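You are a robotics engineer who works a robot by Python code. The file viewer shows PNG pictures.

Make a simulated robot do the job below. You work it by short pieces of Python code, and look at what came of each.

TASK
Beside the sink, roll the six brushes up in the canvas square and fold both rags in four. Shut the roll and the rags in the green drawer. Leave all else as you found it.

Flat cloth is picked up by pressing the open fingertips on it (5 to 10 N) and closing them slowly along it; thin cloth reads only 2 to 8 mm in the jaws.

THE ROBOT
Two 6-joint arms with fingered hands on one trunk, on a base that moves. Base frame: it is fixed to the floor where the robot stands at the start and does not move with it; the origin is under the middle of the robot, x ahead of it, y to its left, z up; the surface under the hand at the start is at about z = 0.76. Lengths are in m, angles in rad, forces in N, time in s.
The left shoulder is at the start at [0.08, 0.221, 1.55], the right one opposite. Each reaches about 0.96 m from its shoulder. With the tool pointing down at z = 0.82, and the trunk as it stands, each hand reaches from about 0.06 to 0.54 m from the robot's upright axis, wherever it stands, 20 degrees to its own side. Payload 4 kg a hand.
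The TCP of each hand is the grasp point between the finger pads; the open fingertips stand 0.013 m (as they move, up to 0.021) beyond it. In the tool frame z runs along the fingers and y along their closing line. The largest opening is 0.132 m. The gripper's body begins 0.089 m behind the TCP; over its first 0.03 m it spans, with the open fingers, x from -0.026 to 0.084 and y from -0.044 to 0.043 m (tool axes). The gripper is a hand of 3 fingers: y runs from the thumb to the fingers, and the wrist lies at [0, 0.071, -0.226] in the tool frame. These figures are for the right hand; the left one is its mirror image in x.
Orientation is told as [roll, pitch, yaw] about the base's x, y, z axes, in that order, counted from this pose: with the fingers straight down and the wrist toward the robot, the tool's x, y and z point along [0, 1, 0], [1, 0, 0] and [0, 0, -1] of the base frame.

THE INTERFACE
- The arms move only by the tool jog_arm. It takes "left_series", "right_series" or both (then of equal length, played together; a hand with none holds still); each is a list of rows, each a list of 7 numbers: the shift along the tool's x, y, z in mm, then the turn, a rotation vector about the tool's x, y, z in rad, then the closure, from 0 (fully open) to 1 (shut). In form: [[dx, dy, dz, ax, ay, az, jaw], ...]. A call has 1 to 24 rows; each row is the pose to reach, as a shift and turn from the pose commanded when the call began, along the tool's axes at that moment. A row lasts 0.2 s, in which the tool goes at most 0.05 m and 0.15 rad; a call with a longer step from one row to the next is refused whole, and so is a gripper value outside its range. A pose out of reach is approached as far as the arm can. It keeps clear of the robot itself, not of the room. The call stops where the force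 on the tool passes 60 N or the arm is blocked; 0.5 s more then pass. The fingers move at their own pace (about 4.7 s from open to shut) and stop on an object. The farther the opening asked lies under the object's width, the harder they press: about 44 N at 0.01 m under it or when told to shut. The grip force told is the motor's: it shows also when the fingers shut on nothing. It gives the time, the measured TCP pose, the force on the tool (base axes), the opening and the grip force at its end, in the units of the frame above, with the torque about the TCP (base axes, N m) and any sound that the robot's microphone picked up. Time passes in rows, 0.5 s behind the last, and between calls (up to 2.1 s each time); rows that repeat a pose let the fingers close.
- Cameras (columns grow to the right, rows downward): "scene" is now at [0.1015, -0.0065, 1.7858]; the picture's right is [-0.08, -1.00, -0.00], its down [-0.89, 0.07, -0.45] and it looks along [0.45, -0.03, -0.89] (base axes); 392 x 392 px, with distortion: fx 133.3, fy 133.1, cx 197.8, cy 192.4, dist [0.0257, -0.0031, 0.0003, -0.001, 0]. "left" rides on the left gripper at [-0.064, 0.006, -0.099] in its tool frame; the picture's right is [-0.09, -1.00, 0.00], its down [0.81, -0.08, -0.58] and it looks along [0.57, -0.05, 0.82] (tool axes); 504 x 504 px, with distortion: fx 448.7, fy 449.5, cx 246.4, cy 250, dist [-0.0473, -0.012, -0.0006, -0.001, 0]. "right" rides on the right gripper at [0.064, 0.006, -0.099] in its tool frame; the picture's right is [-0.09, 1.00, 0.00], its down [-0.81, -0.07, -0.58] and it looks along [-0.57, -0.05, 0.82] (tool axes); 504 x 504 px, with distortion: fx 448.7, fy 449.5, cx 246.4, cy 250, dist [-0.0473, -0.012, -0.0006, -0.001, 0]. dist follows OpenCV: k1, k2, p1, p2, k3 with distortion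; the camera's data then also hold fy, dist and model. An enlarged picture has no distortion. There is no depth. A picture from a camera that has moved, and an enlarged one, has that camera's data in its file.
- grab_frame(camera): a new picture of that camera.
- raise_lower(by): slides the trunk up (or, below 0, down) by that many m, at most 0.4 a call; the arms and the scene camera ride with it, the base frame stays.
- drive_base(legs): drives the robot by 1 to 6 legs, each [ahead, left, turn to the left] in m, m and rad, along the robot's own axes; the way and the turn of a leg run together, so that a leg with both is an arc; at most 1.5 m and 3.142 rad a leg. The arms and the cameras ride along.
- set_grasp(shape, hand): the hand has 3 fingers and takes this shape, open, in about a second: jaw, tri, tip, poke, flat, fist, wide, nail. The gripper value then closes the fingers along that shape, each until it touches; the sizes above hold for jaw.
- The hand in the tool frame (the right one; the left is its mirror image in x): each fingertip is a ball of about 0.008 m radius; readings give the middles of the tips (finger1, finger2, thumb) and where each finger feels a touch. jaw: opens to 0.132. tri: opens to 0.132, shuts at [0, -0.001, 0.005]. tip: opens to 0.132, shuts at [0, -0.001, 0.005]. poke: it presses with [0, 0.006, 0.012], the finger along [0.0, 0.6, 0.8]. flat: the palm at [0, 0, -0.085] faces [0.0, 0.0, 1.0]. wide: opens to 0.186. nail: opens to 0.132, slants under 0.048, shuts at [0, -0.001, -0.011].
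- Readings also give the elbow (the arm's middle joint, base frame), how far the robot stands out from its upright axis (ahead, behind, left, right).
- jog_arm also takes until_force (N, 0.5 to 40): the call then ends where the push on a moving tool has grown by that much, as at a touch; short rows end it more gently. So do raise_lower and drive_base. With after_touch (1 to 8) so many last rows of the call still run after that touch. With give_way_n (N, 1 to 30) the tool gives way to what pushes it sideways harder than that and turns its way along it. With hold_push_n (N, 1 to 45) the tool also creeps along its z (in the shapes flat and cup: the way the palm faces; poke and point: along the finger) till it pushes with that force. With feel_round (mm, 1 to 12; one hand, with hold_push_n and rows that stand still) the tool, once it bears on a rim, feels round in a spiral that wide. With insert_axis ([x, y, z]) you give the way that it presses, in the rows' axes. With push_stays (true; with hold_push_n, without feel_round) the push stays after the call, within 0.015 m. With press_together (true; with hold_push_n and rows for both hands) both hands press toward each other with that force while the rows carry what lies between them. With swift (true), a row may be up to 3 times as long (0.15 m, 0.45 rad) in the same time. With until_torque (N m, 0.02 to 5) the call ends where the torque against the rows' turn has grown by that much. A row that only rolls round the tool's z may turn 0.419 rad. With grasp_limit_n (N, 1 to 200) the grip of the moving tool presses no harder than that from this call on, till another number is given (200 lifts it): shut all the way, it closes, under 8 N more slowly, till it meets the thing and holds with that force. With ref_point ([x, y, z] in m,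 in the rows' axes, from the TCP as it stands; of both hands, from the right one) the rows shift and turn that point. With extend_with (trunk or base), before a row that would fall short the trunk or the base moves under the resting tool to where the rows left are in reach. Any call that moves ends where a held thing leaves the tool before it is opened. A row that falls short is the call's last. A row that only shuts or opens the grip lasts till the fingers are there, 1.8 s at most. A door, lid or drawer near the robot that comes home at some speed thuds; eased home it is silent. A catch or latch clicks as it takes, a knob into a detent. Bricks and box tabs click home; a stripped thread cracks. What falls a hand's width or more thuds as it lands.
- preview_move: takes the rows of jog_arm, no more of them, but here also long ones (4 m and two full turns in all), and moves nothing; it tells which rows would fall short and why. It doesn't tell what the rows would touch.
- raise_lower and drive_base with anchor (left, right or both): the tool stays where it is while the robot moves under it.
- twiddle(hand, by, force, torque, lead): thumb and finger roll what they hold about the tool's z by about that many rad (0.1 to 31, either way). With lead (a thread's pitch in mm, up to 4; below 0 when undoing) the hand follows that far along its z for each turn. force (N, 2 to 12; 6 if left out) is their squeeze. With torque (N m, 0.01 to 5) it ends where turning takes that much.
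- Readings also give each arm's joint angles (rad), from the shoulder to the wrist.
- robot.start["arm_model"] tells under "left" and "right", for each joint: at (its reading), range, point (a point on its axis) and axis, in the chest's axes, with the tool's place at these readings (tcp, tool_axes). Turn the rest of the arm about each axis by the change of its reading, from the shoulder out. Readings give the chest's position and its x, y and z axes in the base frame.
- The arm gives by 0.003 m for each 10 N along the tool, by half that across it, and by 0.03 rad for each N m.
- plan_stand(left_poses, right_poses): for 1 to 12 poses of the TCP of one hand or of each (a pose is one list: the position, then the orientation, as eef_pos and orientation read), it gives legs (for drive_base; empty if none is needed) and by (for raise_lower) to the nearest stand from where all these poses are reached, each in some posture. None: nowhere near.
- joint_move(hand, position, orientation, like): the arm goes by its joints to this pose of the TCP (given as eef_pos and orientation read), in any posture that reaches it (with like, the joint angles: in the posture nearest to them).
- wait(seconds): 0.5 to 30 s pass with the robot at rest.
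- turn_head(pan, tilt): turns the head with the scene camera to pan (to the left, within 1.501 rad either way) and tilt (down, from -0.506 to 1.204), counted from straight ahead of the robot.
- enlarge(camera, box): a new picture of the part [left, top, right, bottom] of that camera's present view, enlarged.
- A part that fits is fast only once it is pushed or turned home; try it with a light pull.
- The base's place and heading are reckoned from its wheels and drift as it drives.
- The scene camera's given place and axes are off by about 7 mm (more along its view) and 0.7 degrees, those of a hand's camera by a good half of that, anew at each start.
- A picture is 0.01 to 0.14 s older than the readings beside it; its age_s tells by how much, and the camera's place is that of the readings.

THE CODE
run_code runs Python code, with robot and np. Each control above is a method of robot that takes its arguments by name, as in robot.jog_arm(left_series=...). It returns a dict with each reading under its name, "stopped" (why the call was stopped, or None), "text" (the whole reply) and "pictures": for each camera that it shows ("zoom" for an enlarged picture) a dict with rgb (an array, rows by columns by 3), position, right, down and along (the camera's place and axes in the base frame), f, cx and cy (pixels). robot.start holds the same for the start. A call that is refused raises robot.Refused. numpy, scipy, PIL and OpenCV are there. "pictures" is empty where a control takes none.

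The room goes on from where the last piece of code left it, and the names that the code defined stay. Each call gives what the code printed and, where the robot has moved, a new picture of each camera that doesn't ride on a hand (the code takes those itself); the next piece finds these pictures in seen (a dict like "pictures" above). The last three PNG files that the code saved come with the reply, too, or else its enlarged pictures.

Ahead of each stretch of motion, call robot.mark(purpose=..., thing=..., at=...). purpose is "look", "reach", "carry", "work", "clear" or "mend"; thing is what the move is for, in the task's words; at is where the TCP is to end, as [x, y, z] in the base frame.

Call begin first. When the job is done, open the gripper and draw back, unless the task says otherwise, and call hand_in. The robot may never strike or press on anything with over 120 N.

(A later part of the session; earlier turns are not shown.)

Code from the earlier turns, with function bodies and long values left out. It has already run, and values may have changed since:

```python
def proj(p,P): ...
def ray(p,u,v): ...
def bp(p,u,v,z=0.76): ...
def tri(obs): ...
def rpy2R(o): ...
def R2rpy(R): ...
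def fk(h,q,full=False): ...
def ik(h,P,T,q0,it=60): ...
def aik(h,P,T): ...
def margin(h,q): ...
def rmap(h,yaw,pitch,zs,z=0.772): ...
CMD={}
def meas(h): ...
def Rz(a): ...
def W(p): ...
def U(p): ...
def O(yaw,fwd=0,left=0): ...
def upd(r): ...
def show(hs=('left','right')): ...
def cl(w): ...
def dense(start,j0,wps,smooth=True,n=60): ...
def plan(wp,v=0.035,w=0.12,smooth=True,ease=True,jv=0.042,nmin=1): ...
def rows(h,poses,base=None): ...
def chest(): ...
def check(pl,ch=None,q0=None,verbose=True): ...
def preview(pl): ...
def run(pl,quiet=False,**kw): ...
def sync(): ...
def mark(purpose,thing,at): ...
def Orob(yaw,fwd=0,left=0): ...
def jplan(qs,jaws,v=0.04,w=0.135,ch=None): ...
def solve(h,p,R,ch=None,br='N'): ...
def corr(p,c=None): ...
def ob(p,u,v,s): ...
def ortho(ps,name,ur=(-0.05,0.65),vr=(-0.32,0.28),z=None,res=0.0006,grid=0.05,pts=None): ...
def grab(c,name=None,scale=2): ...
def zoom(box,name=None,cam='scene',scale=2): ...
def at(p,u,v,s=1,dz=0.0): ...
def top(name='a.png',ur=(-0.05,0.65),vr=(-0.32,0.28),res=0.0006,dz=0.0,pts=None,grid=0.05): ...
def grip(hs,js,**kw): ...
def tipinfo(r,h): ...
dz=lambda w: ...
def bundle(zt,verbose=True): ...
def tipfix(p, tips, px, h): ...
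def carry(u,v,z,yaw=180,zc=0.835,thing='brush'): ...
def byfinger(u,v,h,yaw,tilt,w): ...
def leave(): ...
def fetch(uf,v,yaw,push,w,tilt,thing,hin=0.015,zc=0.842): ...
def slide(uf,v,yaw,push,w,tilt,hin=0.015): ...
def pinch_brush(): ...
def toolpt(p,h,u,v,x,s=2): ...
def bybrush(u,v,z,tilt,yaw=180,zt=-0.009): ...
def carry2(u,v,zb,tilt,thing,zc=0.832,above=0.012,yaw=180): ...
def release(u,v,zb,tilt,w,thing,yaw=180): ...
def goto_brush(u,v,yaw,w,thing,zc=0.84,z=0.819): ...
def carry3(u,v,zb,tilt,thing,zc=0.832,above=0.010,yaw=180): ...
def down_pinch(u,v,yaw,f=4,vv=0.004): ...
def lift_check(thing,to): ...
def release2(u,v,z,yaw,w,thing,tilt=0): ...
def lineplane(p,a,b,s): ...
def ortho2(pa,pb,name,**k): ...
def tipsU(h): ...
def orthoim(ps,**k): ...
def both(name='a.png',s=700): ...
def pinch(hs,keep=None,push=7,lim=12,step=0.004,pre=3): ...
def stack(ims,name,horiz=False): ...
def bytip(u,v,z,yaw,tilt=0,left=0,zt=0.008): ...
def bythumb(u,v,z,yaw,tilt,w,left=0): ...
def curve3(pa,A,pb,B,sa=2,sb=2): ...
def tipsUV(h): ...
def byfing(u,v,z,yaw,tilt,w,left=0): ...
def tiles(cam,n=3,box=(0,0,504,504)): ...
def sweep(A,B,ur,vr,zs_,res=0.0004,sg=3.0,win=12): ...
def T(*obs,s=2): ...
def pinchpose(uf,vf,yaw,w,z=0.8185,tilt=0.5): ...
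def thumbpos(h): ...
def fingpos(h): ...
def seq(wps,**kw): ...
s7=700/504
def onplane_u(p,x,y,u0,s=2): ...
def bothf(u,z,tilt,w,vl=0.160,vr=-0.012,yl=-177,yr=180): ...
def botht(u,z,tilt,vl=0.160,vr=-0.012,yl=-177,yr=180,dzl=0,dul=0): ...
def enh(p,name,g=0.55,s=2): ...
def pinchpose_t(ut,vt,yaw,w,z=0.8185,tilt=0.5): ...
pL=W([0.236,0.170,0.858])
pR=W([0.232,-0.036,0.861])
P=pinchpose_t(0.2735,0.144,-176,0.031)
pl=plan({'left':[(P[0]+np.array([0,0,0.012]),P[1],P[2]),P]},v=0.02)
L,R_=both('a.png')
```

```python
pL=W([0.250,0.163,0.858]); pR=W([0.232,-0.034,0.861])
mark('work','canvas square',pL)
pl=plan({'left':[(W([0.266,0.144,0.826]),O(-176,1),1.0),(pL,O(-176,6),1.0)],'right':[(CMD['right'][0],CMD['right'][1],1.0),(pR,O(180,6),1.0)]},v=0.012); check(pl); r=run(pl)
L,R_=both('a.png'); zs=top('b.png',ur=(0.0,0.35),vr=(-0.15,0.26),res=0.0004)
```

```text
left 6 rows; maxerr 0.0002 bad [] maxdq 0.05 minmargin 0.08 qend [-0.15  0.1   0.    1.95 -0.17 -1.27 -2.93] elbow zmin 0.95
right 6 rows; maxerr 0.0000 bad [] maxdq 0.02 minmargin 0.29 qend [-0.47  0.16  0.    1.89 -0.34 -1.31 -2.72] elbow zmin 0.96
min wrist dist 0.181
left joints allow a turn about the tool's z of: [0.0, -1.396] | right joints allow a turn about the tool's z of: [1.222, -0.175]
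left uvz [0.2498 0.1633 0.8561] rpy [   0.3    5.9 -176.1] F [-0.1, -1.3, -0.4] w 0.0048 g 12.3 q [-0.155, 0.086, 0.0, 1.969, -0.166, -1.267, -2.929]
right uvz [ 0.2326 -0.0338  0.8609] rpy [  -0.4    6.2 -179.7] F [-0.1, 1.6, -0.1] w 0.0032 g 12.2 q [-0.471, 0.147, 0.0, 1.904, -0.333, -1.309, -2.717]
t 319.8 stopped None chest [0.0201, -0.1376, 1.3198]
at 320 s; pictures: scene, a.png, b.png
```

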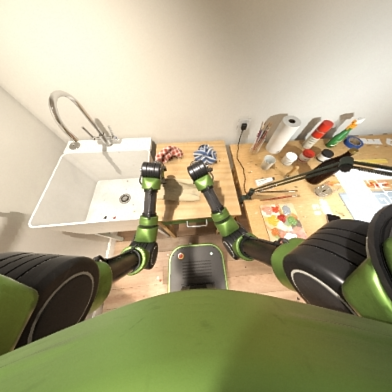

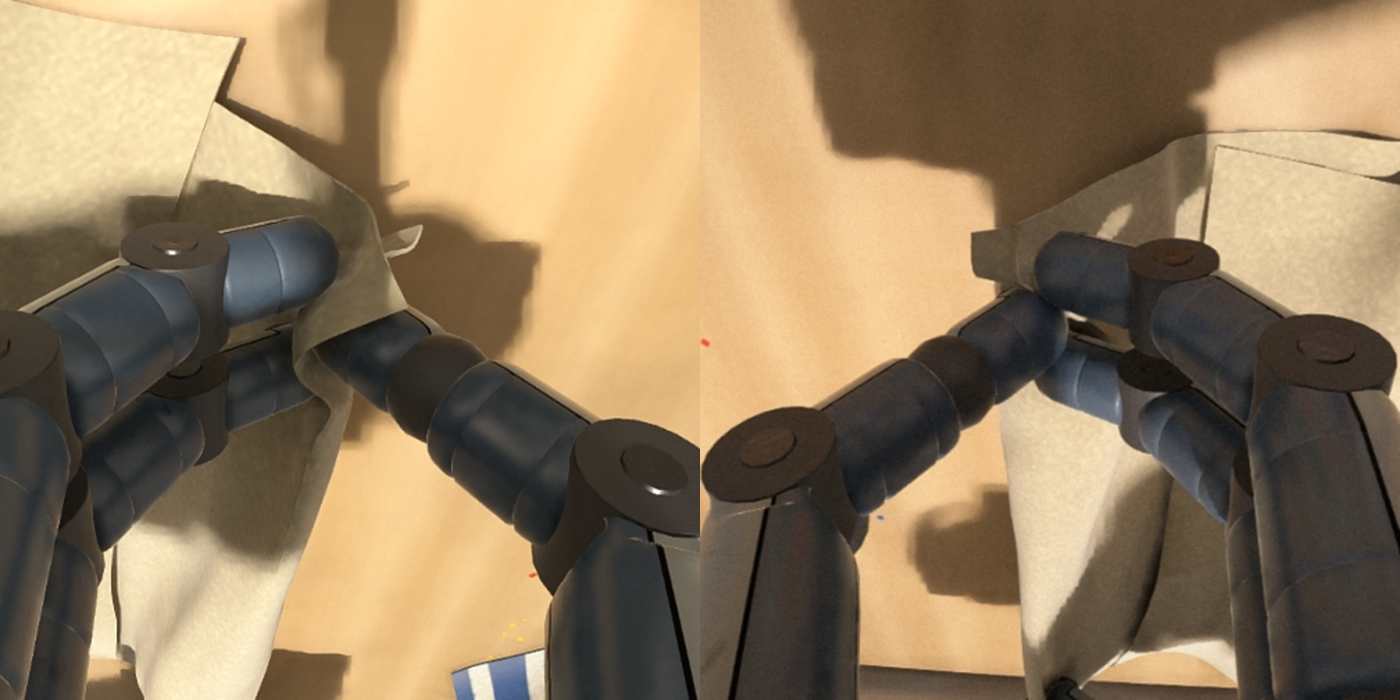

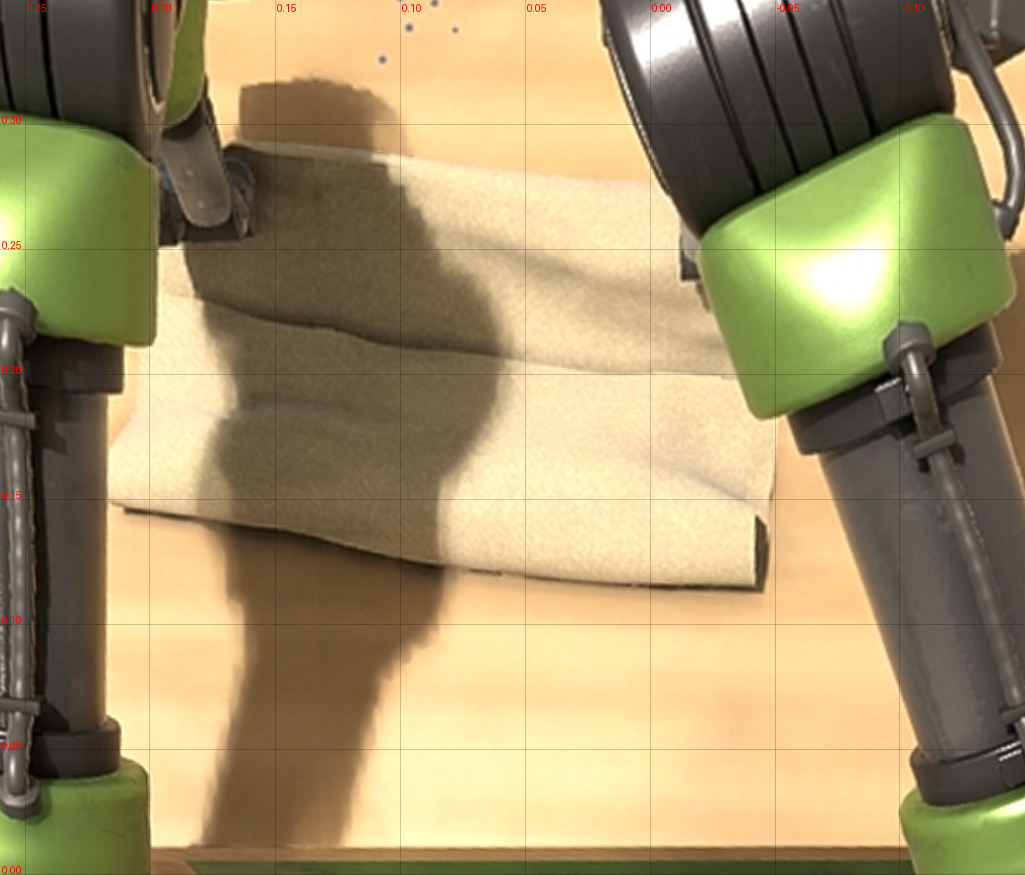

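```python
sc=grab('scene'); c=proj(corr(sc),np.array([W([0.2,0.075,0.82])]))[0]; print(c)
z1=zoom([c[0]-24,c[1]-24,c[0]+24,c[1]+24],'a.png')
zl=zoom([0,0,300,300],'b.png',cam='left')
zr=zoom([204,0,504,300],'c.png',cam='right')
```

```text
[179.34015396 188.40428288]
at 320 s; pictures: a.png, b.png, c.png
```

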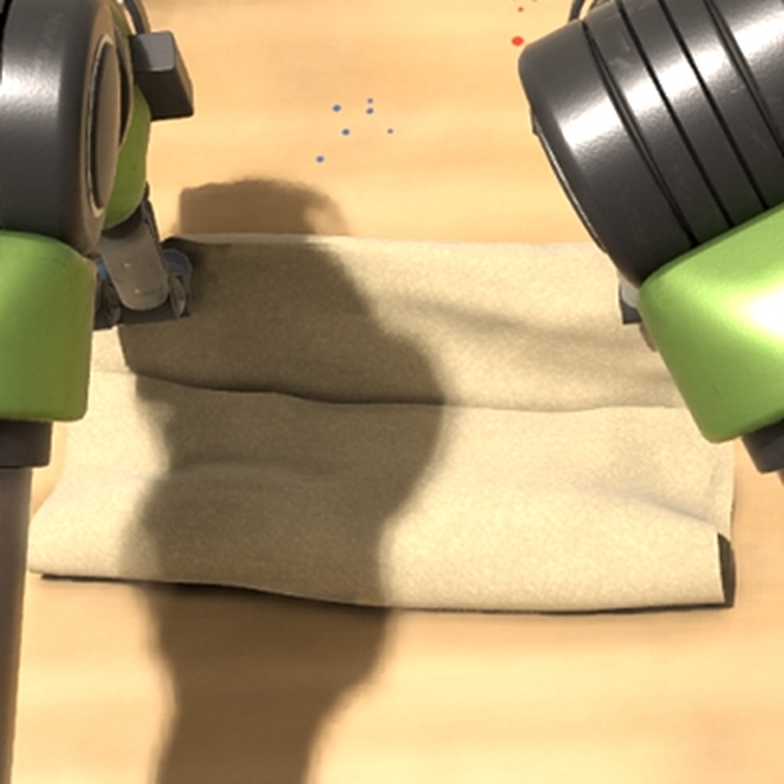

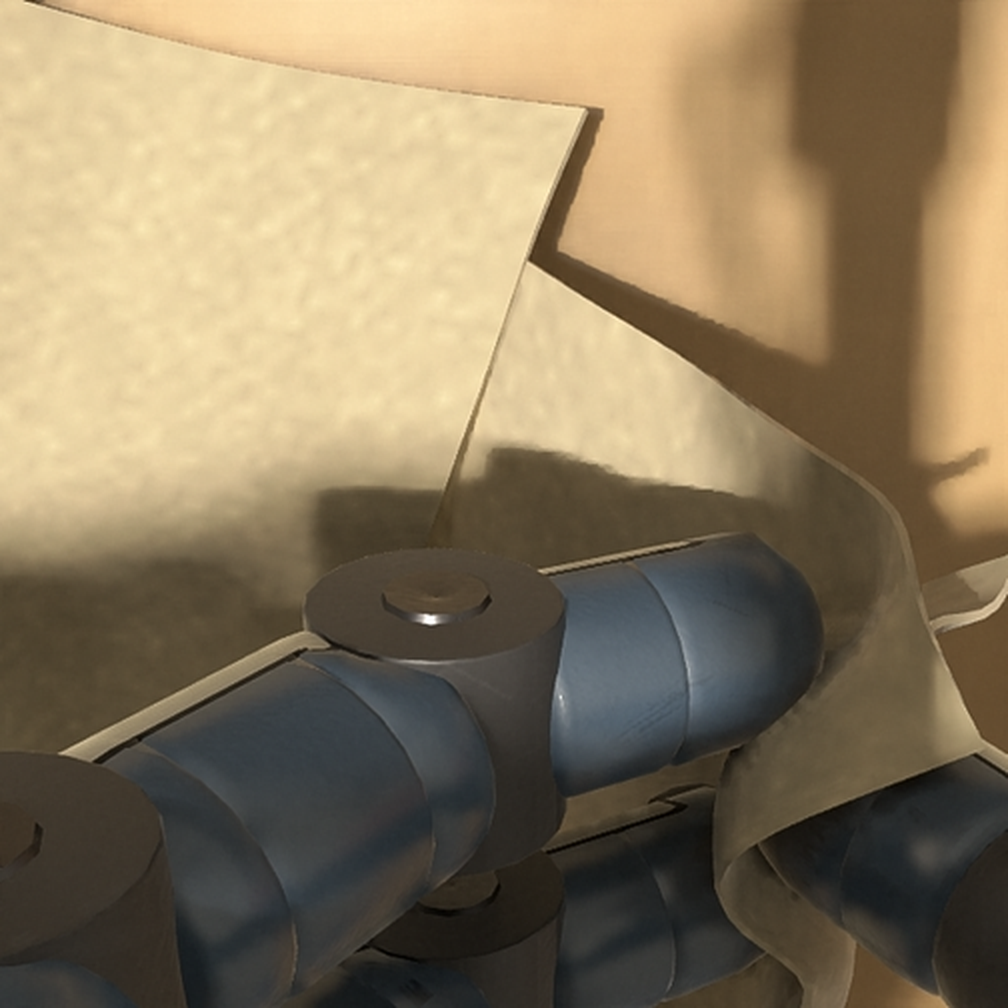

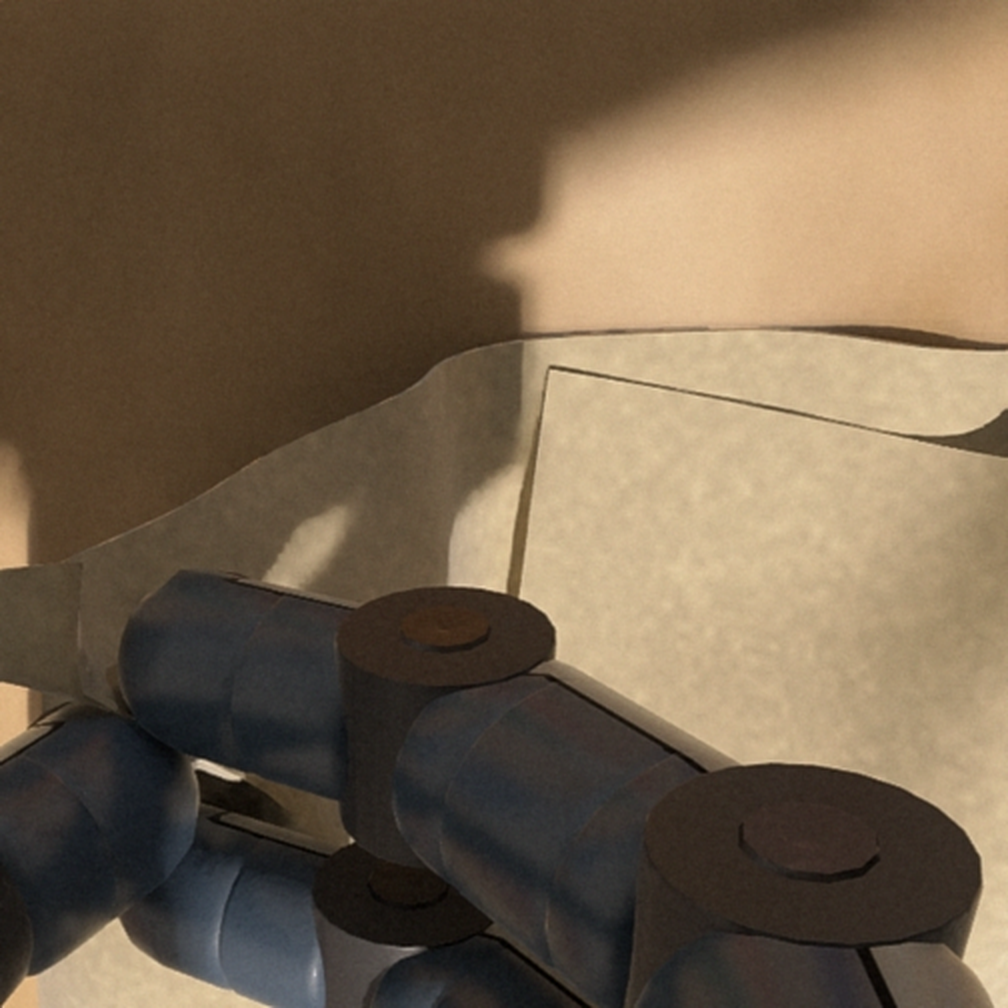

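```python
wl=[(W([0.222,0.165,0.872]),O(-175,8),1.0),(W([0.185,0.168,0.871]),O(-174,12),1.0),(W([0.150,0.171,0.857]),O(-174,16),1.0)]
wr=[(W([0.200,-0.031,0.884]),O(180,8),1.0),(W([0.160,-0.027,0.884]),O(180,12),1.0),(W([0.124,-0.023,0.864]),O(180,16),1.0)]
pl=plan({'left':wl,'right':wr},v=0.016); check(pl)
```

```text
left 9 rows; maxerr 0.0002 bad [] maxdq 0.06 minmargin 0.08 qend [-0.22 -0.28  0.    2.28 -0.29 -1.06 -2.79] elbow zmin 0.94
right 9 rows; maxerr 0.0001 bad [] maxdq 0.05 minmargin 0.29 qend [-0.72 -0.16  0.    2.19 -0.61 -1.25 -2.47] elbow zmin 0.94
min wrist dist 0.189
at 320 s; pictures: none, as the robot has not moved
```

```python
mark('work','canvas square',wl[-1][0])
r=run(pl)
L,R_=both('a.png'); zs=top('b.png',ur=(0.0,0.35),vr=(-0.15,0.26),res=0.0004)
```

```text
left joints allow a turn about the tool's z of: [0.0, -1.571] | right joints allow a turn about the tool's z of: [1.222, -0.349]
left uvz [0.1497 0.1714 0.8556] rpy [   1.7   15.8 -173.8] F [-0.1, 0.2, 0.0] w 0.0045 g 11.9 q [-0.215, -0.291, 0.0, 2.281, -0.284, -1.052, -2.791]
right uvz [ 0.1236 -0.0237  0.8636] rpy [  -0.2   16.2 -179.8] F [0.2, 1.7, 0.4] w 0.0032 g 12.2 q [-0.724, -0.168, 0.0, 2.196, -0.611, -1.244, -2.47]
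t 322.4 stopped None chest [0.0188, -0.1378, 1.3198]
at 322 s; pictures: scene, a.png, b.png
```

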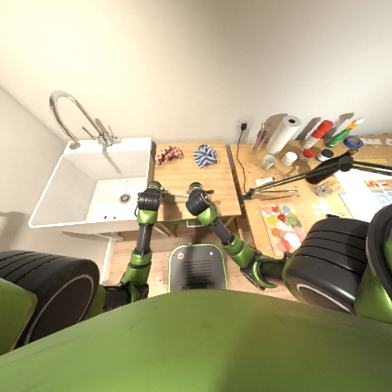

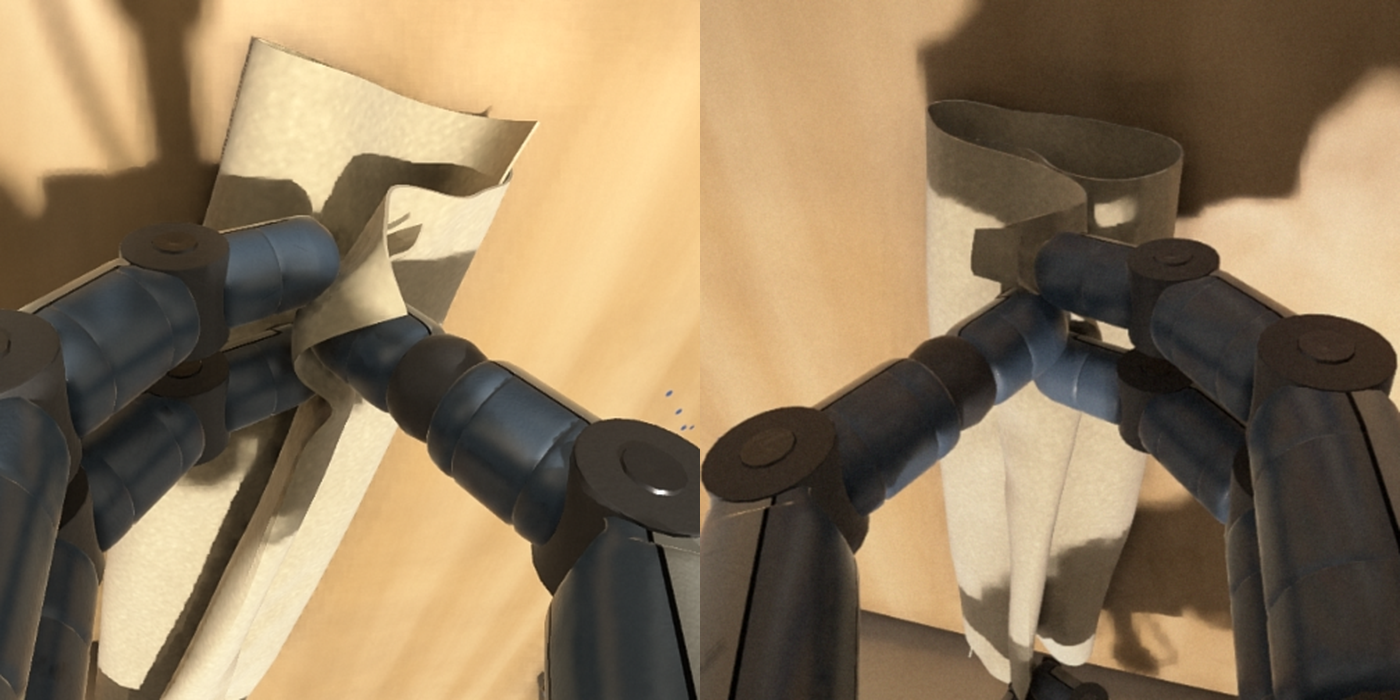

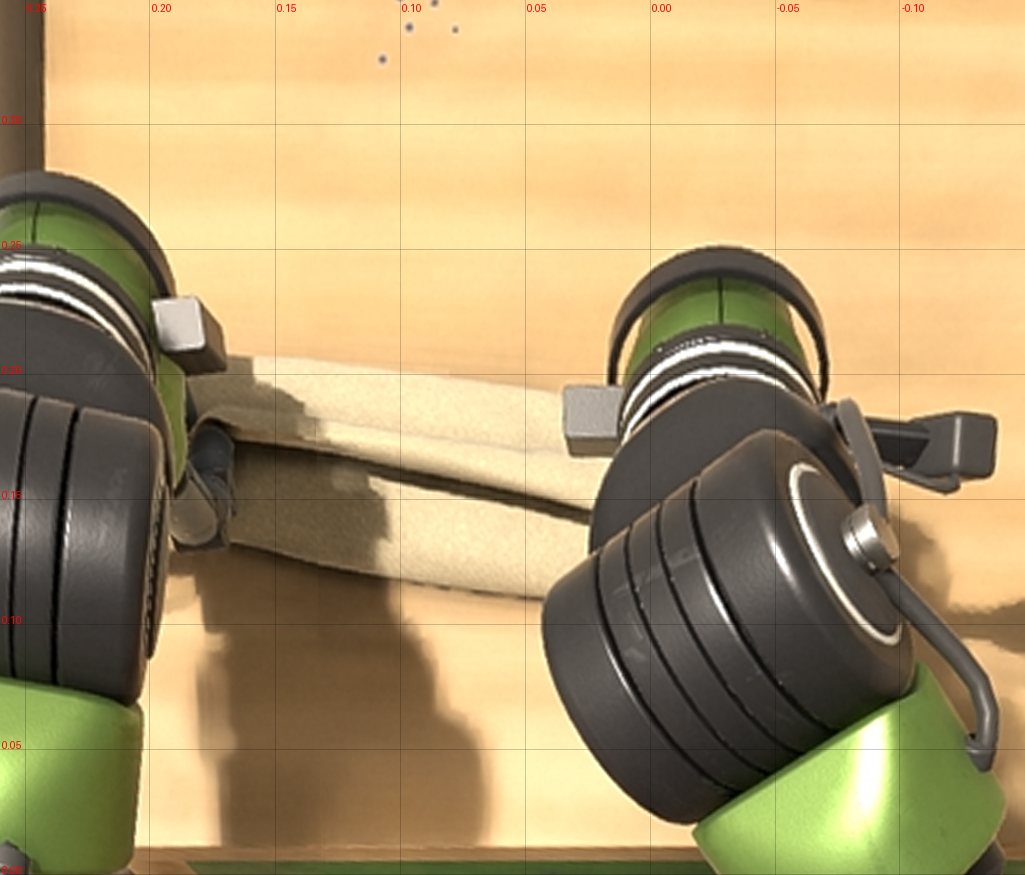

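```python
zl=zoom([130,10,410,290],'a.png',cam='left')
zr=zoom([140,40,380,280],'b.png',cam='right')
zr2=zoom([140,330,314,504],'c.png',cam='right')
for n,p in [('L near corner',(252,38)),('L inner corner',(538,122)),('L far side',(512,176))]:
    print(n,[np.round(at(L,*p,s7,dz),3) for dz in (0.005,0.02,0.035)])
for n,p in [('R far',(228,115)),('R near',(483,150))]:
    print(n,[np.round(at(R_,*p,s7,dz),3) for dz in (0.005,0.02,0.035)])
```

```text
L near corner [array([0.139, 0.209, 0.805]), array([0.136, 0.212, 0.82 ]), array([0.133, 0.214, 0.835])]
L inner corner [array([0.215, 0.202, 0.805]), array([0.204, 0.205, 0.82 ]), array([0.193, 0.208, 0.835])]
L far side [array([0.213, 0.187, 0.805]), array([0.202, 0.191, 0.82 ]), array([0.192, 0.196, 0.835])]
R far [array([ 0.172, -0.051,  0.805]), array([ 0.164, -0.055,  0.82 ]), array([ 0.156, -0.059,  0.835])]
R near [array([ 0.102, -0.041,  0.805]), array([ 0.101, -0.046,  0.82 ]), array([ 0.099, -0.051,  0.835])]
at 322 s; pictures: a.png, b.png, c.png
```

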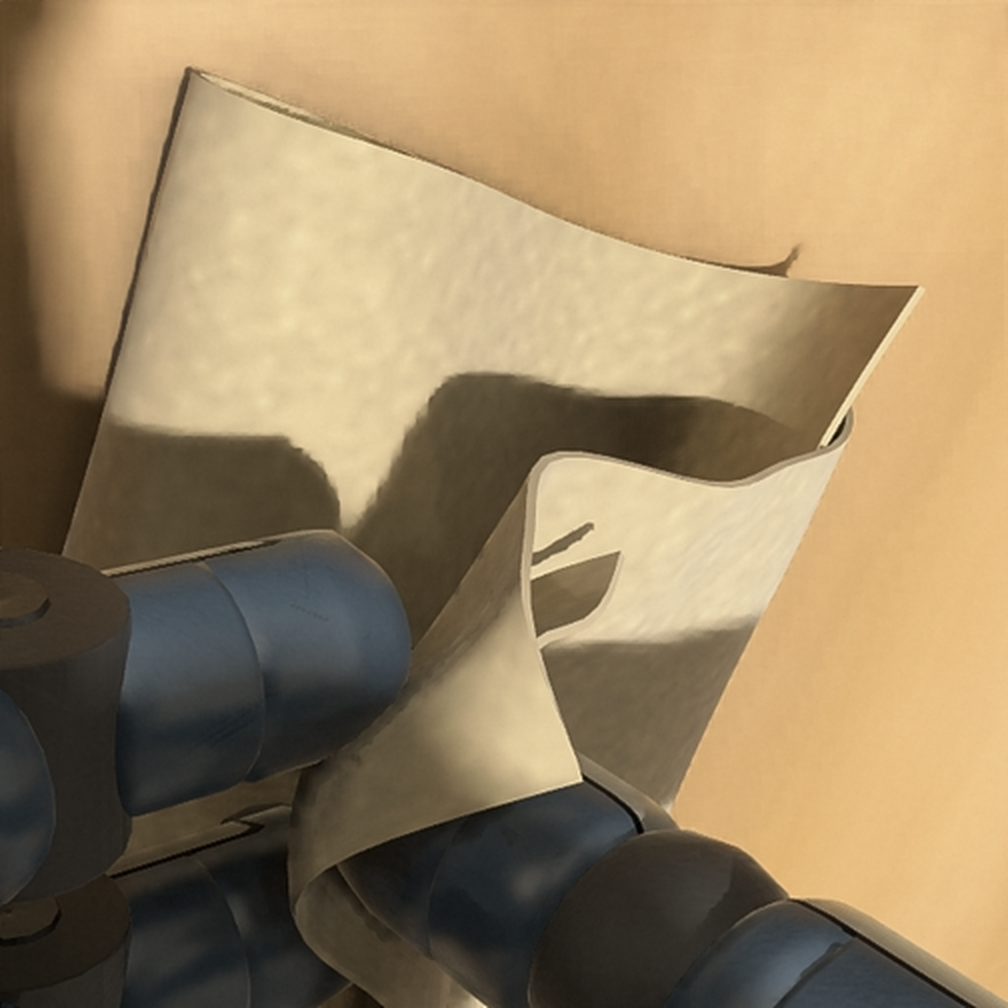

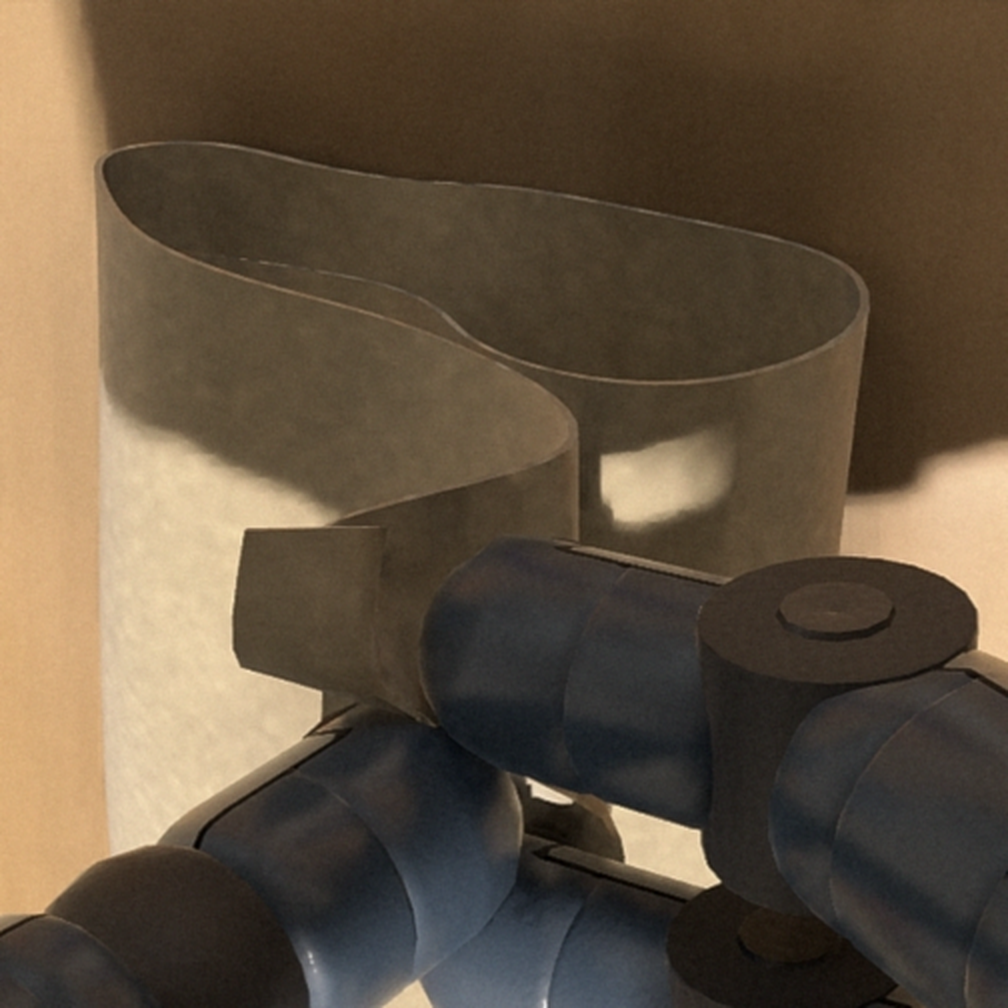

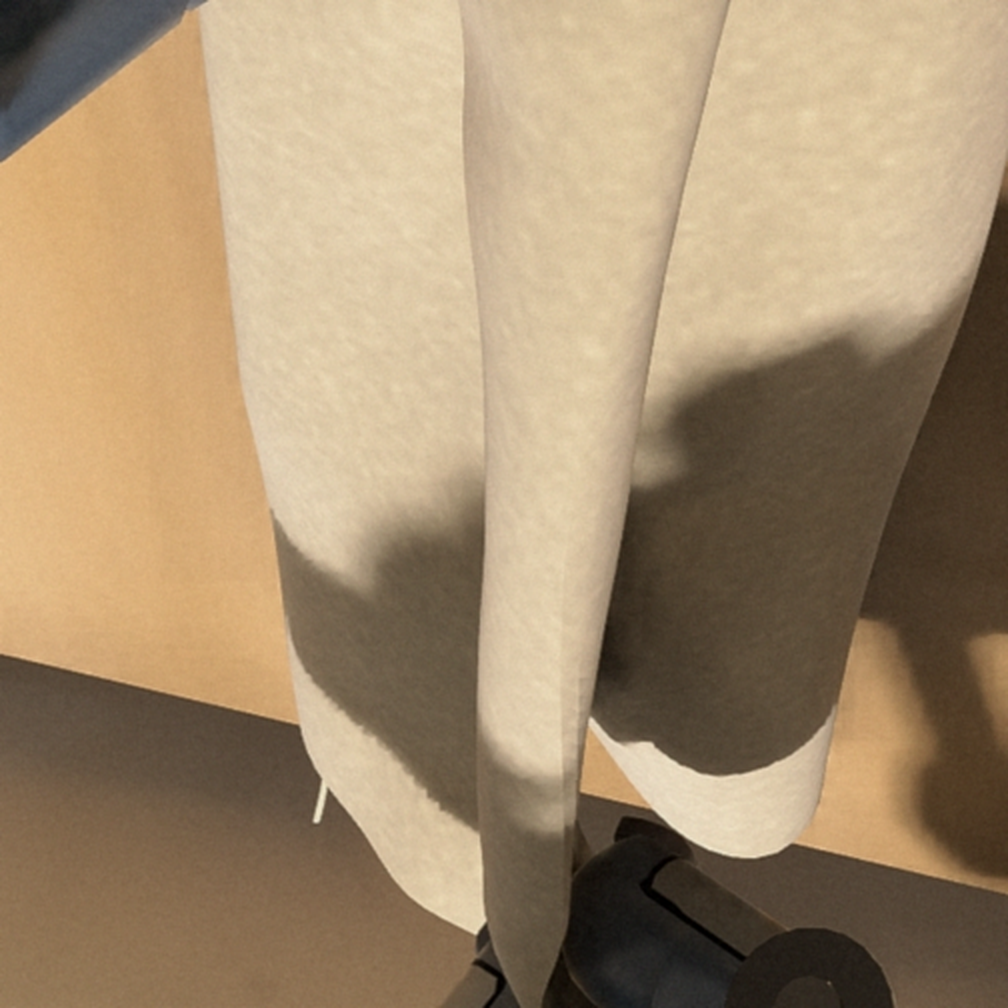

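```python
wl=[(W([0.122,0.172,0.849]),O(-174,21),1.0),(W([0.098,0.173,0.839]),O(-174,26),1.0),(W([0.083,0.173,0.829]),O(-174,30),1.0)]
wr=[(W([0.097,-0.022,0.851]),O(180,21),1.0),(W([0.076,-0.022,0.839]),O(180,26),1.0),(W([0.064,-0.022,0.829]),O(180,30),1.0)]
pl=plan({'left':wl,'right':wr},v=0.011); res=check(pl)
if all(o[1]<0.002 for h in res for o in res[h]):
    mark('work','canvas square',wl[-1][0])
    r=run(pl)
    L,R_=both('a.png'); zs=top('b.png',ur=(0.0,0.35),vr=(-0.15,0.26),res=0.0004)
```

```text
left 8 rows; maxerr 0.0001 bad [] maxdq 0.13 minmargin 0.23 qend [-0.37 -0.63  0.    2.3  -0.76 -0.62 -2.27] elbow zmin 0.95
right 8 rows; maxerr 0.0001 bad [] maxdq 0.09 minmargin 0.36 qend [-1.01 -0.39  0.    2.16 -1.07 -1.13 -1.98] elbow zmin 0.94
min wrist dist 0.188
left joints allow a turn about the tool's z of: [0.175, -1.92] | right joints allow a turn about the tool's z of: [1.222, -0.698]
left uvz [0.0825 0.173  0.8273] rpy [   3.7   29.7 -172.9] F [-0.7, 0.2, 0.0] w 0.0045 g 12.3 q [-0.363, -0.642, 0.0, 2.299, -0.764, -0.614, -2.257]
right uvz [ 0.064  -0.0228  0.8288] rpy [  -0.5   30.3 -179.9] F [-0.5, 2.1, 0.2] w 0.0032 g 12.0 q [-1.021, -0.401, 0.0, 2.164, -1.079, -1.127, -1.969]
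t 325.0 stopped None chest [0.0178, -0.138, 1.3198]
at 325 s; pictures: scene, a.png, b.png
```

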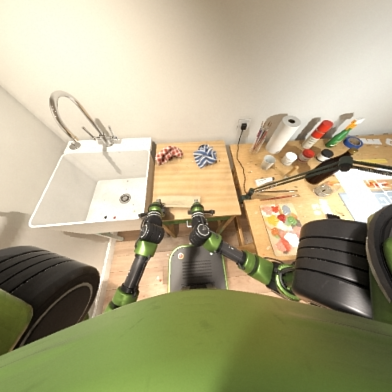

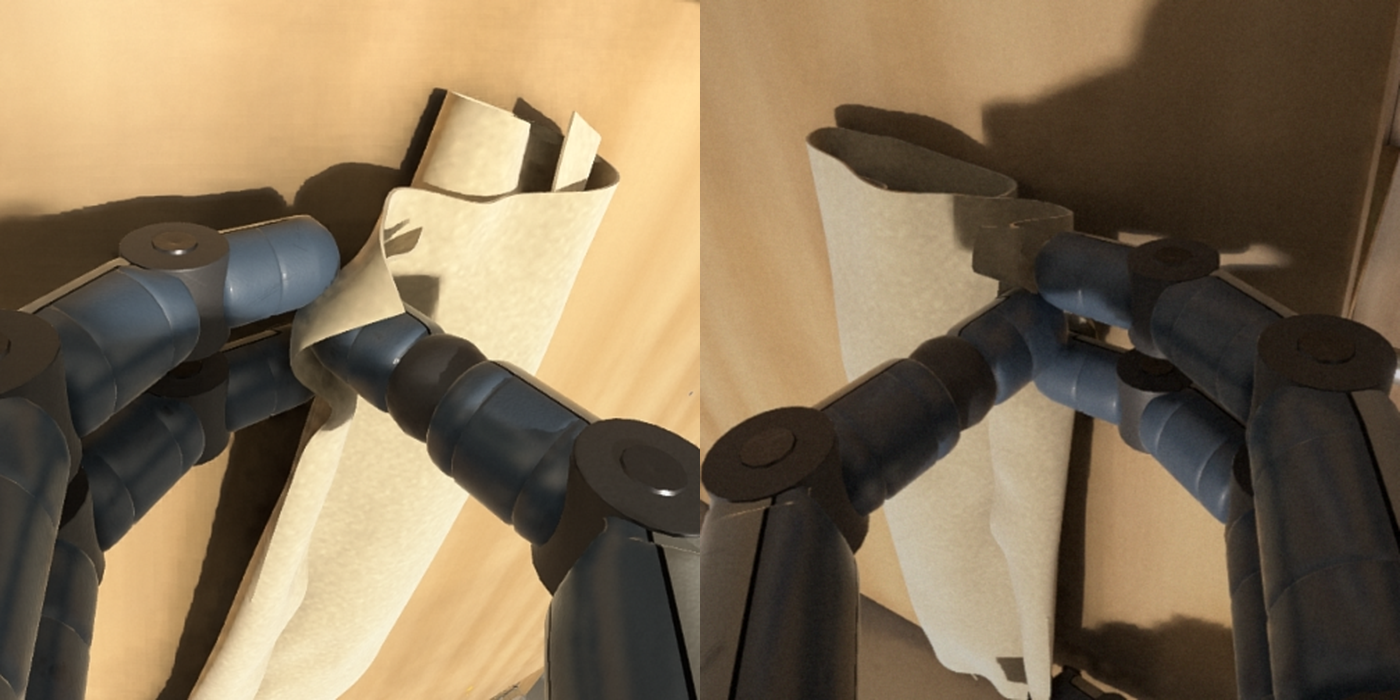

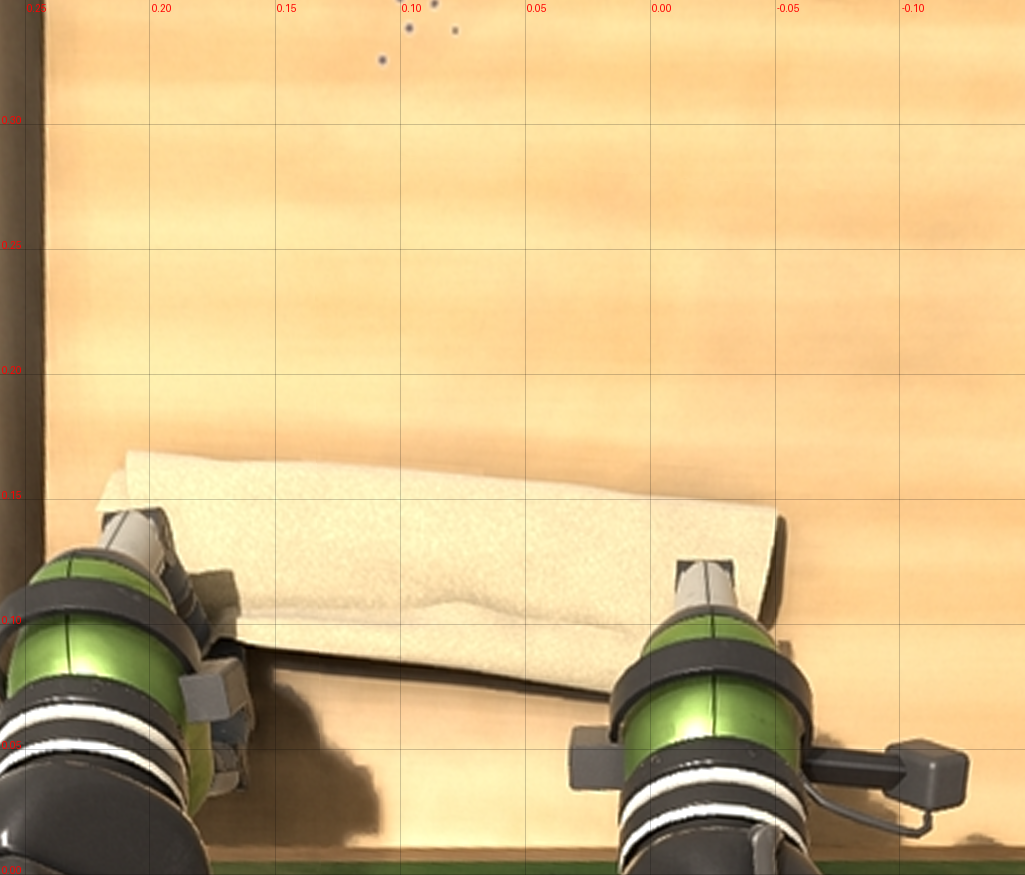

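```python
zl=zoom([230,40,470,280],'a.png',cam='left')
zr=zoom([60,50,300,290],'b.png',cam='right')
sc=grab('scene'); c=proj(corr(sc),np.array([W([0.12,0.08,0.82])]))[0]
z1=zoom([c[0]-24,c[1]-24,c[0]+24,c[1]+24],'c.png')
for n,p in [('L near corner',(447,90)),('L inner corner',(575,112)),('L far side',(618,175))]:
    print(n,[np.round(at(L,*p,s7,dz),3) for dz in (0.005,0.015,0.03)])
for n,p in [('R far',(108,140)),('R near',(317,190)),('R curl',(372,215))]:
    print(n,[np.round(at(R_,*p,s7,dz),3) for dz in (0.005,0.015,0.03)])
```

```text
L near corner [array([0.115, 0.211, 0.805]), array([0.106, 0.213, 0.815]), array([0.092, 0.217, 0.83 ])]
L inner corner [array([0.156, 0.209, 0.805]), array([0.143, 0.212, 0.815]), array([0.124, 0.216, 0.83 ])]
L far side [array([0.185, 0.194, 0.805]), array([0.169, 0.198, 0.815]), array([0.145, 0.204, 0.83 ])]
R far [array([ 0.151, -0.048,  0.805]), array([ 0.138, -0.052,  0.815]), array([ 0.118, -0.058,  0.83 ])]
R near [array([ 0.083, -0.041,  0.805]), array([ 0.076, -0.046,  0.815]), array([ 0.065, -0.053,  0.83 ])]
R curl [array([ 0.069, -0.037,  0.805]), array([ 0.063, -0.042,  0.815]), array([ 0.054, -0.05 ,  0.83 ])]
at 325 s; pictures: a.png, b.png, c.png
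```

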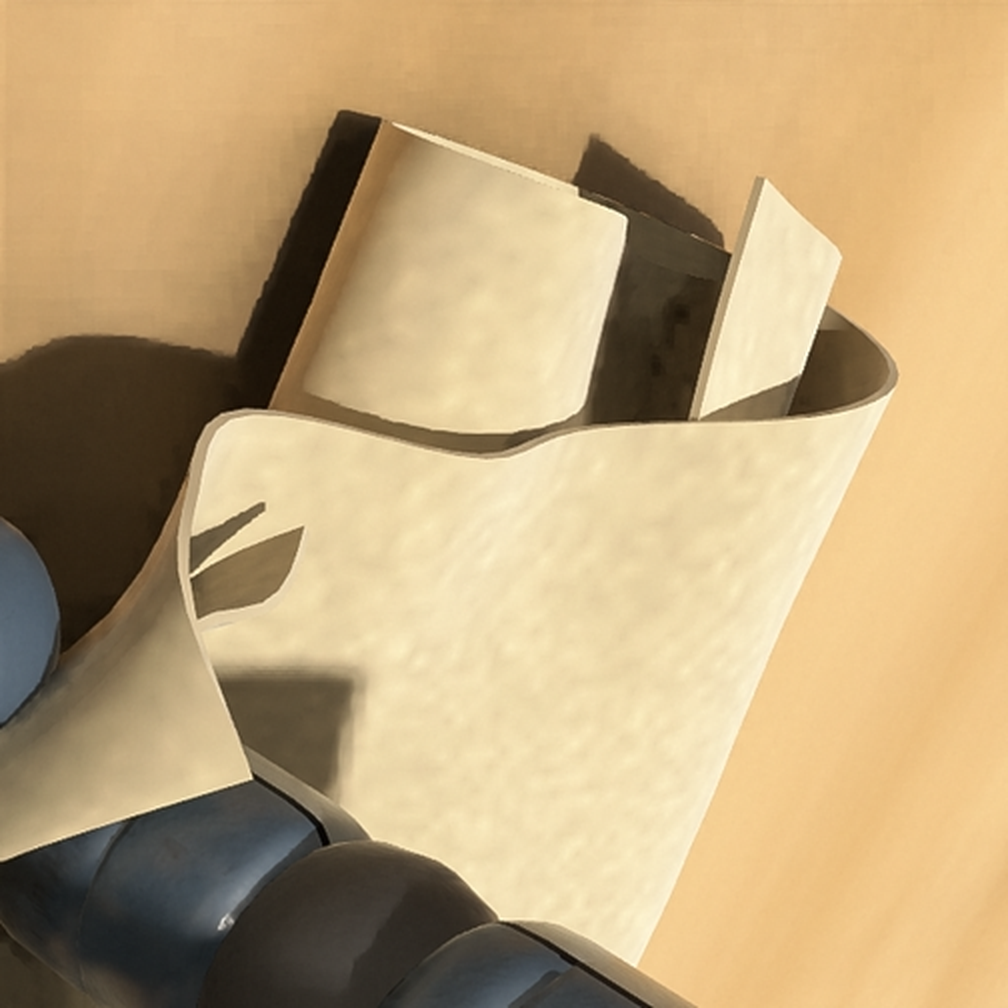

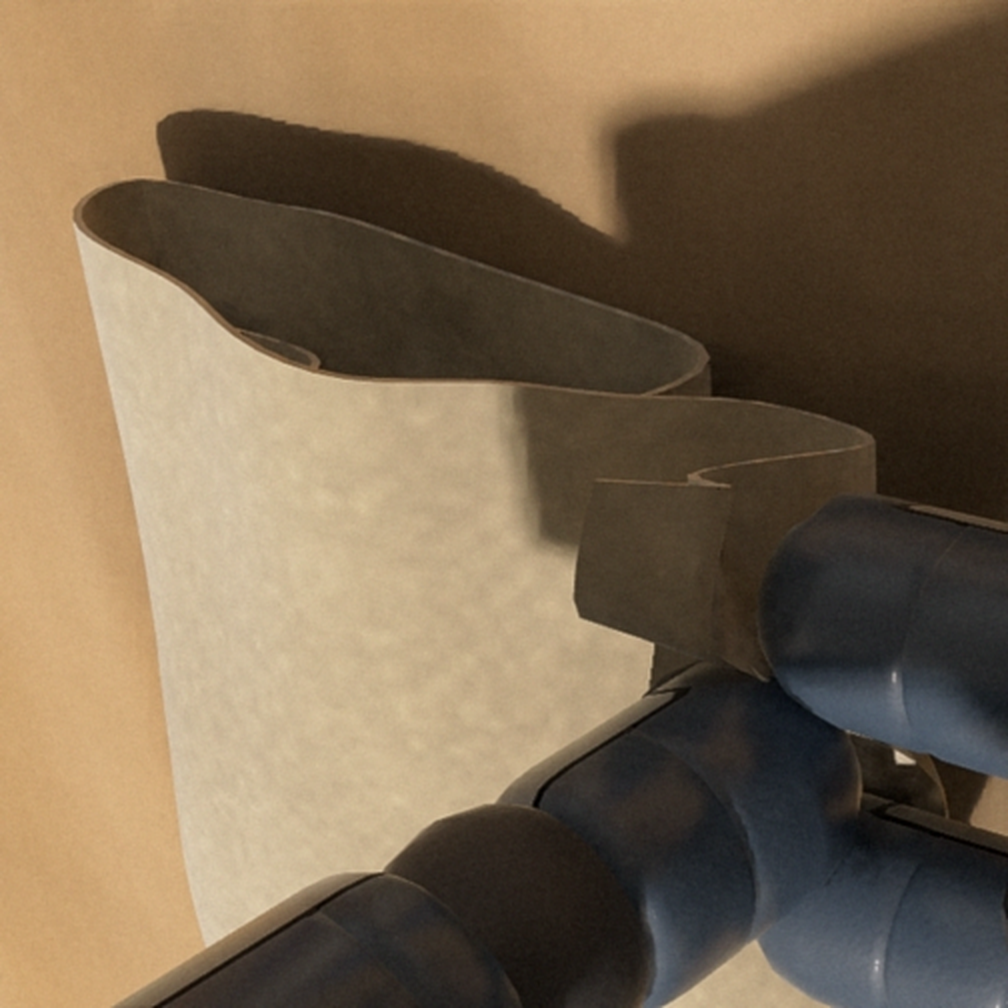

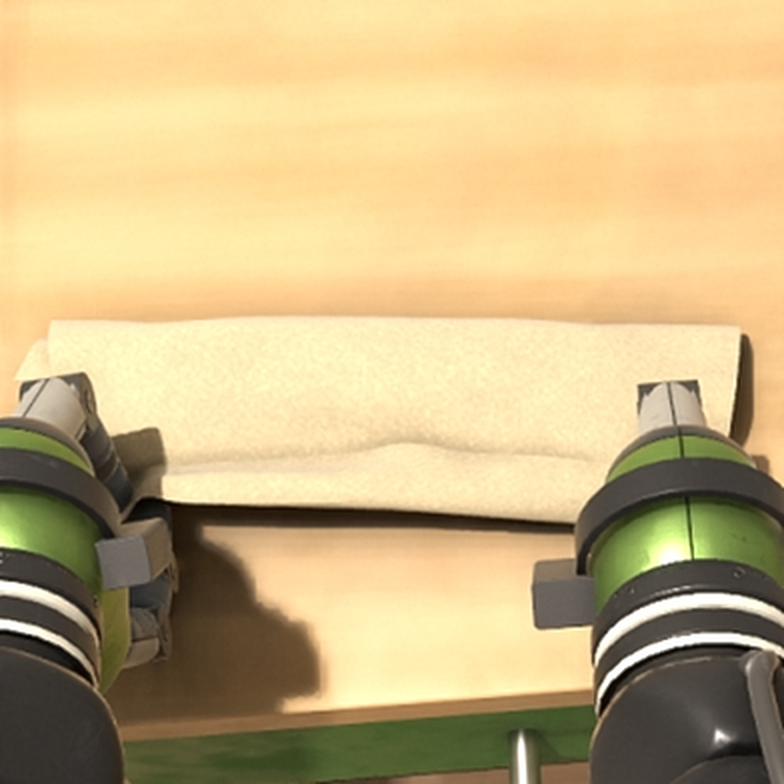

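```python
wl=[(W([0.072,0.173,0.826]),O(-174,32),1.0)]
wr=[(W([0.058,-0.021,0.826]),O(180,32),1.0)]
mark('work','canvas square',wl[-1][0])
r=run(plan({'left':wl,'right':wr},v=0.008),quiet=True)
wl=[(W([0.068,0.173,0.831]),O(-174,30),cl(0.030)),(W([0.058,0.173,0.853]),O(-174,28),cl(0.036))]
wr=[(W([0.054,-0.021,0.831]),O(180,30),cl(0.030)),(W([0.044,-0.021,0.853]),O(180,28),cl(0.036))]
mark('clear','canvas square',wl[-1][0])
pl=plan({'left':wl,'right':wr},v=0.012,smooth=False); res=check(pl)
r=run(pl)
L,R_=both('a.png')
sc=grab('scene'); c=proj(corr(sc),np.array([W([0.10,0.08,0.82])]))[0]
z1=zoom([c[0]-24,c[1]-24,c[0]+24,c[1]+24],'c.png')
```

```text
left joints allow a turn about the tool's z of: [0.175, -2.094] | right joints allow a turn about the tool's z of: [1.222, -0.698]
left 9 rows; maxerr 0.0002 bad [] maxdq 0.05 minmargin 0.16 qend [-0.42 -0.69  0.    2.41 -0.72 -0.72 -2.3 ] elbow zmin 1.00
right 9 rows; maxerr 0.0001 bad [] maxdq 0.04 minmargin 0.31 qend [-1.07 -0.4   0.    2.25 -1.03 -1.23 -2.05] elbow zmin 0.96
min wrist dist 0.187
left joints allow a turn about the tool's z of: [0.175, -1.745] | right joints allow a turn about the tool's z of: [1.047, -0.698]
left uvz [0.0573 0.1737 0.8504] rpy [   3.2   28.  -173.1] F [0.2, 0.1, 0.1] w 0.0342 g 0.0 q [-0.417, -0.7, 0.0, 2.403, -0.747, -0.71, -2.276]
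right uvz [ 0.0436 -0.0225  0.8525] rpy [ -0.6  28.3 179.9] F [-0.8, 1.5, 0.3] w 0.0355 g 0.1 q [-1.079, -0.412, 0.0, 2.258, -1.04, -1.23, -2.028]
t 328.3 stopped None chest [0.0178, -0.138, 1.3198]
at 328 s; pictures: scene, a.png, c.png
```

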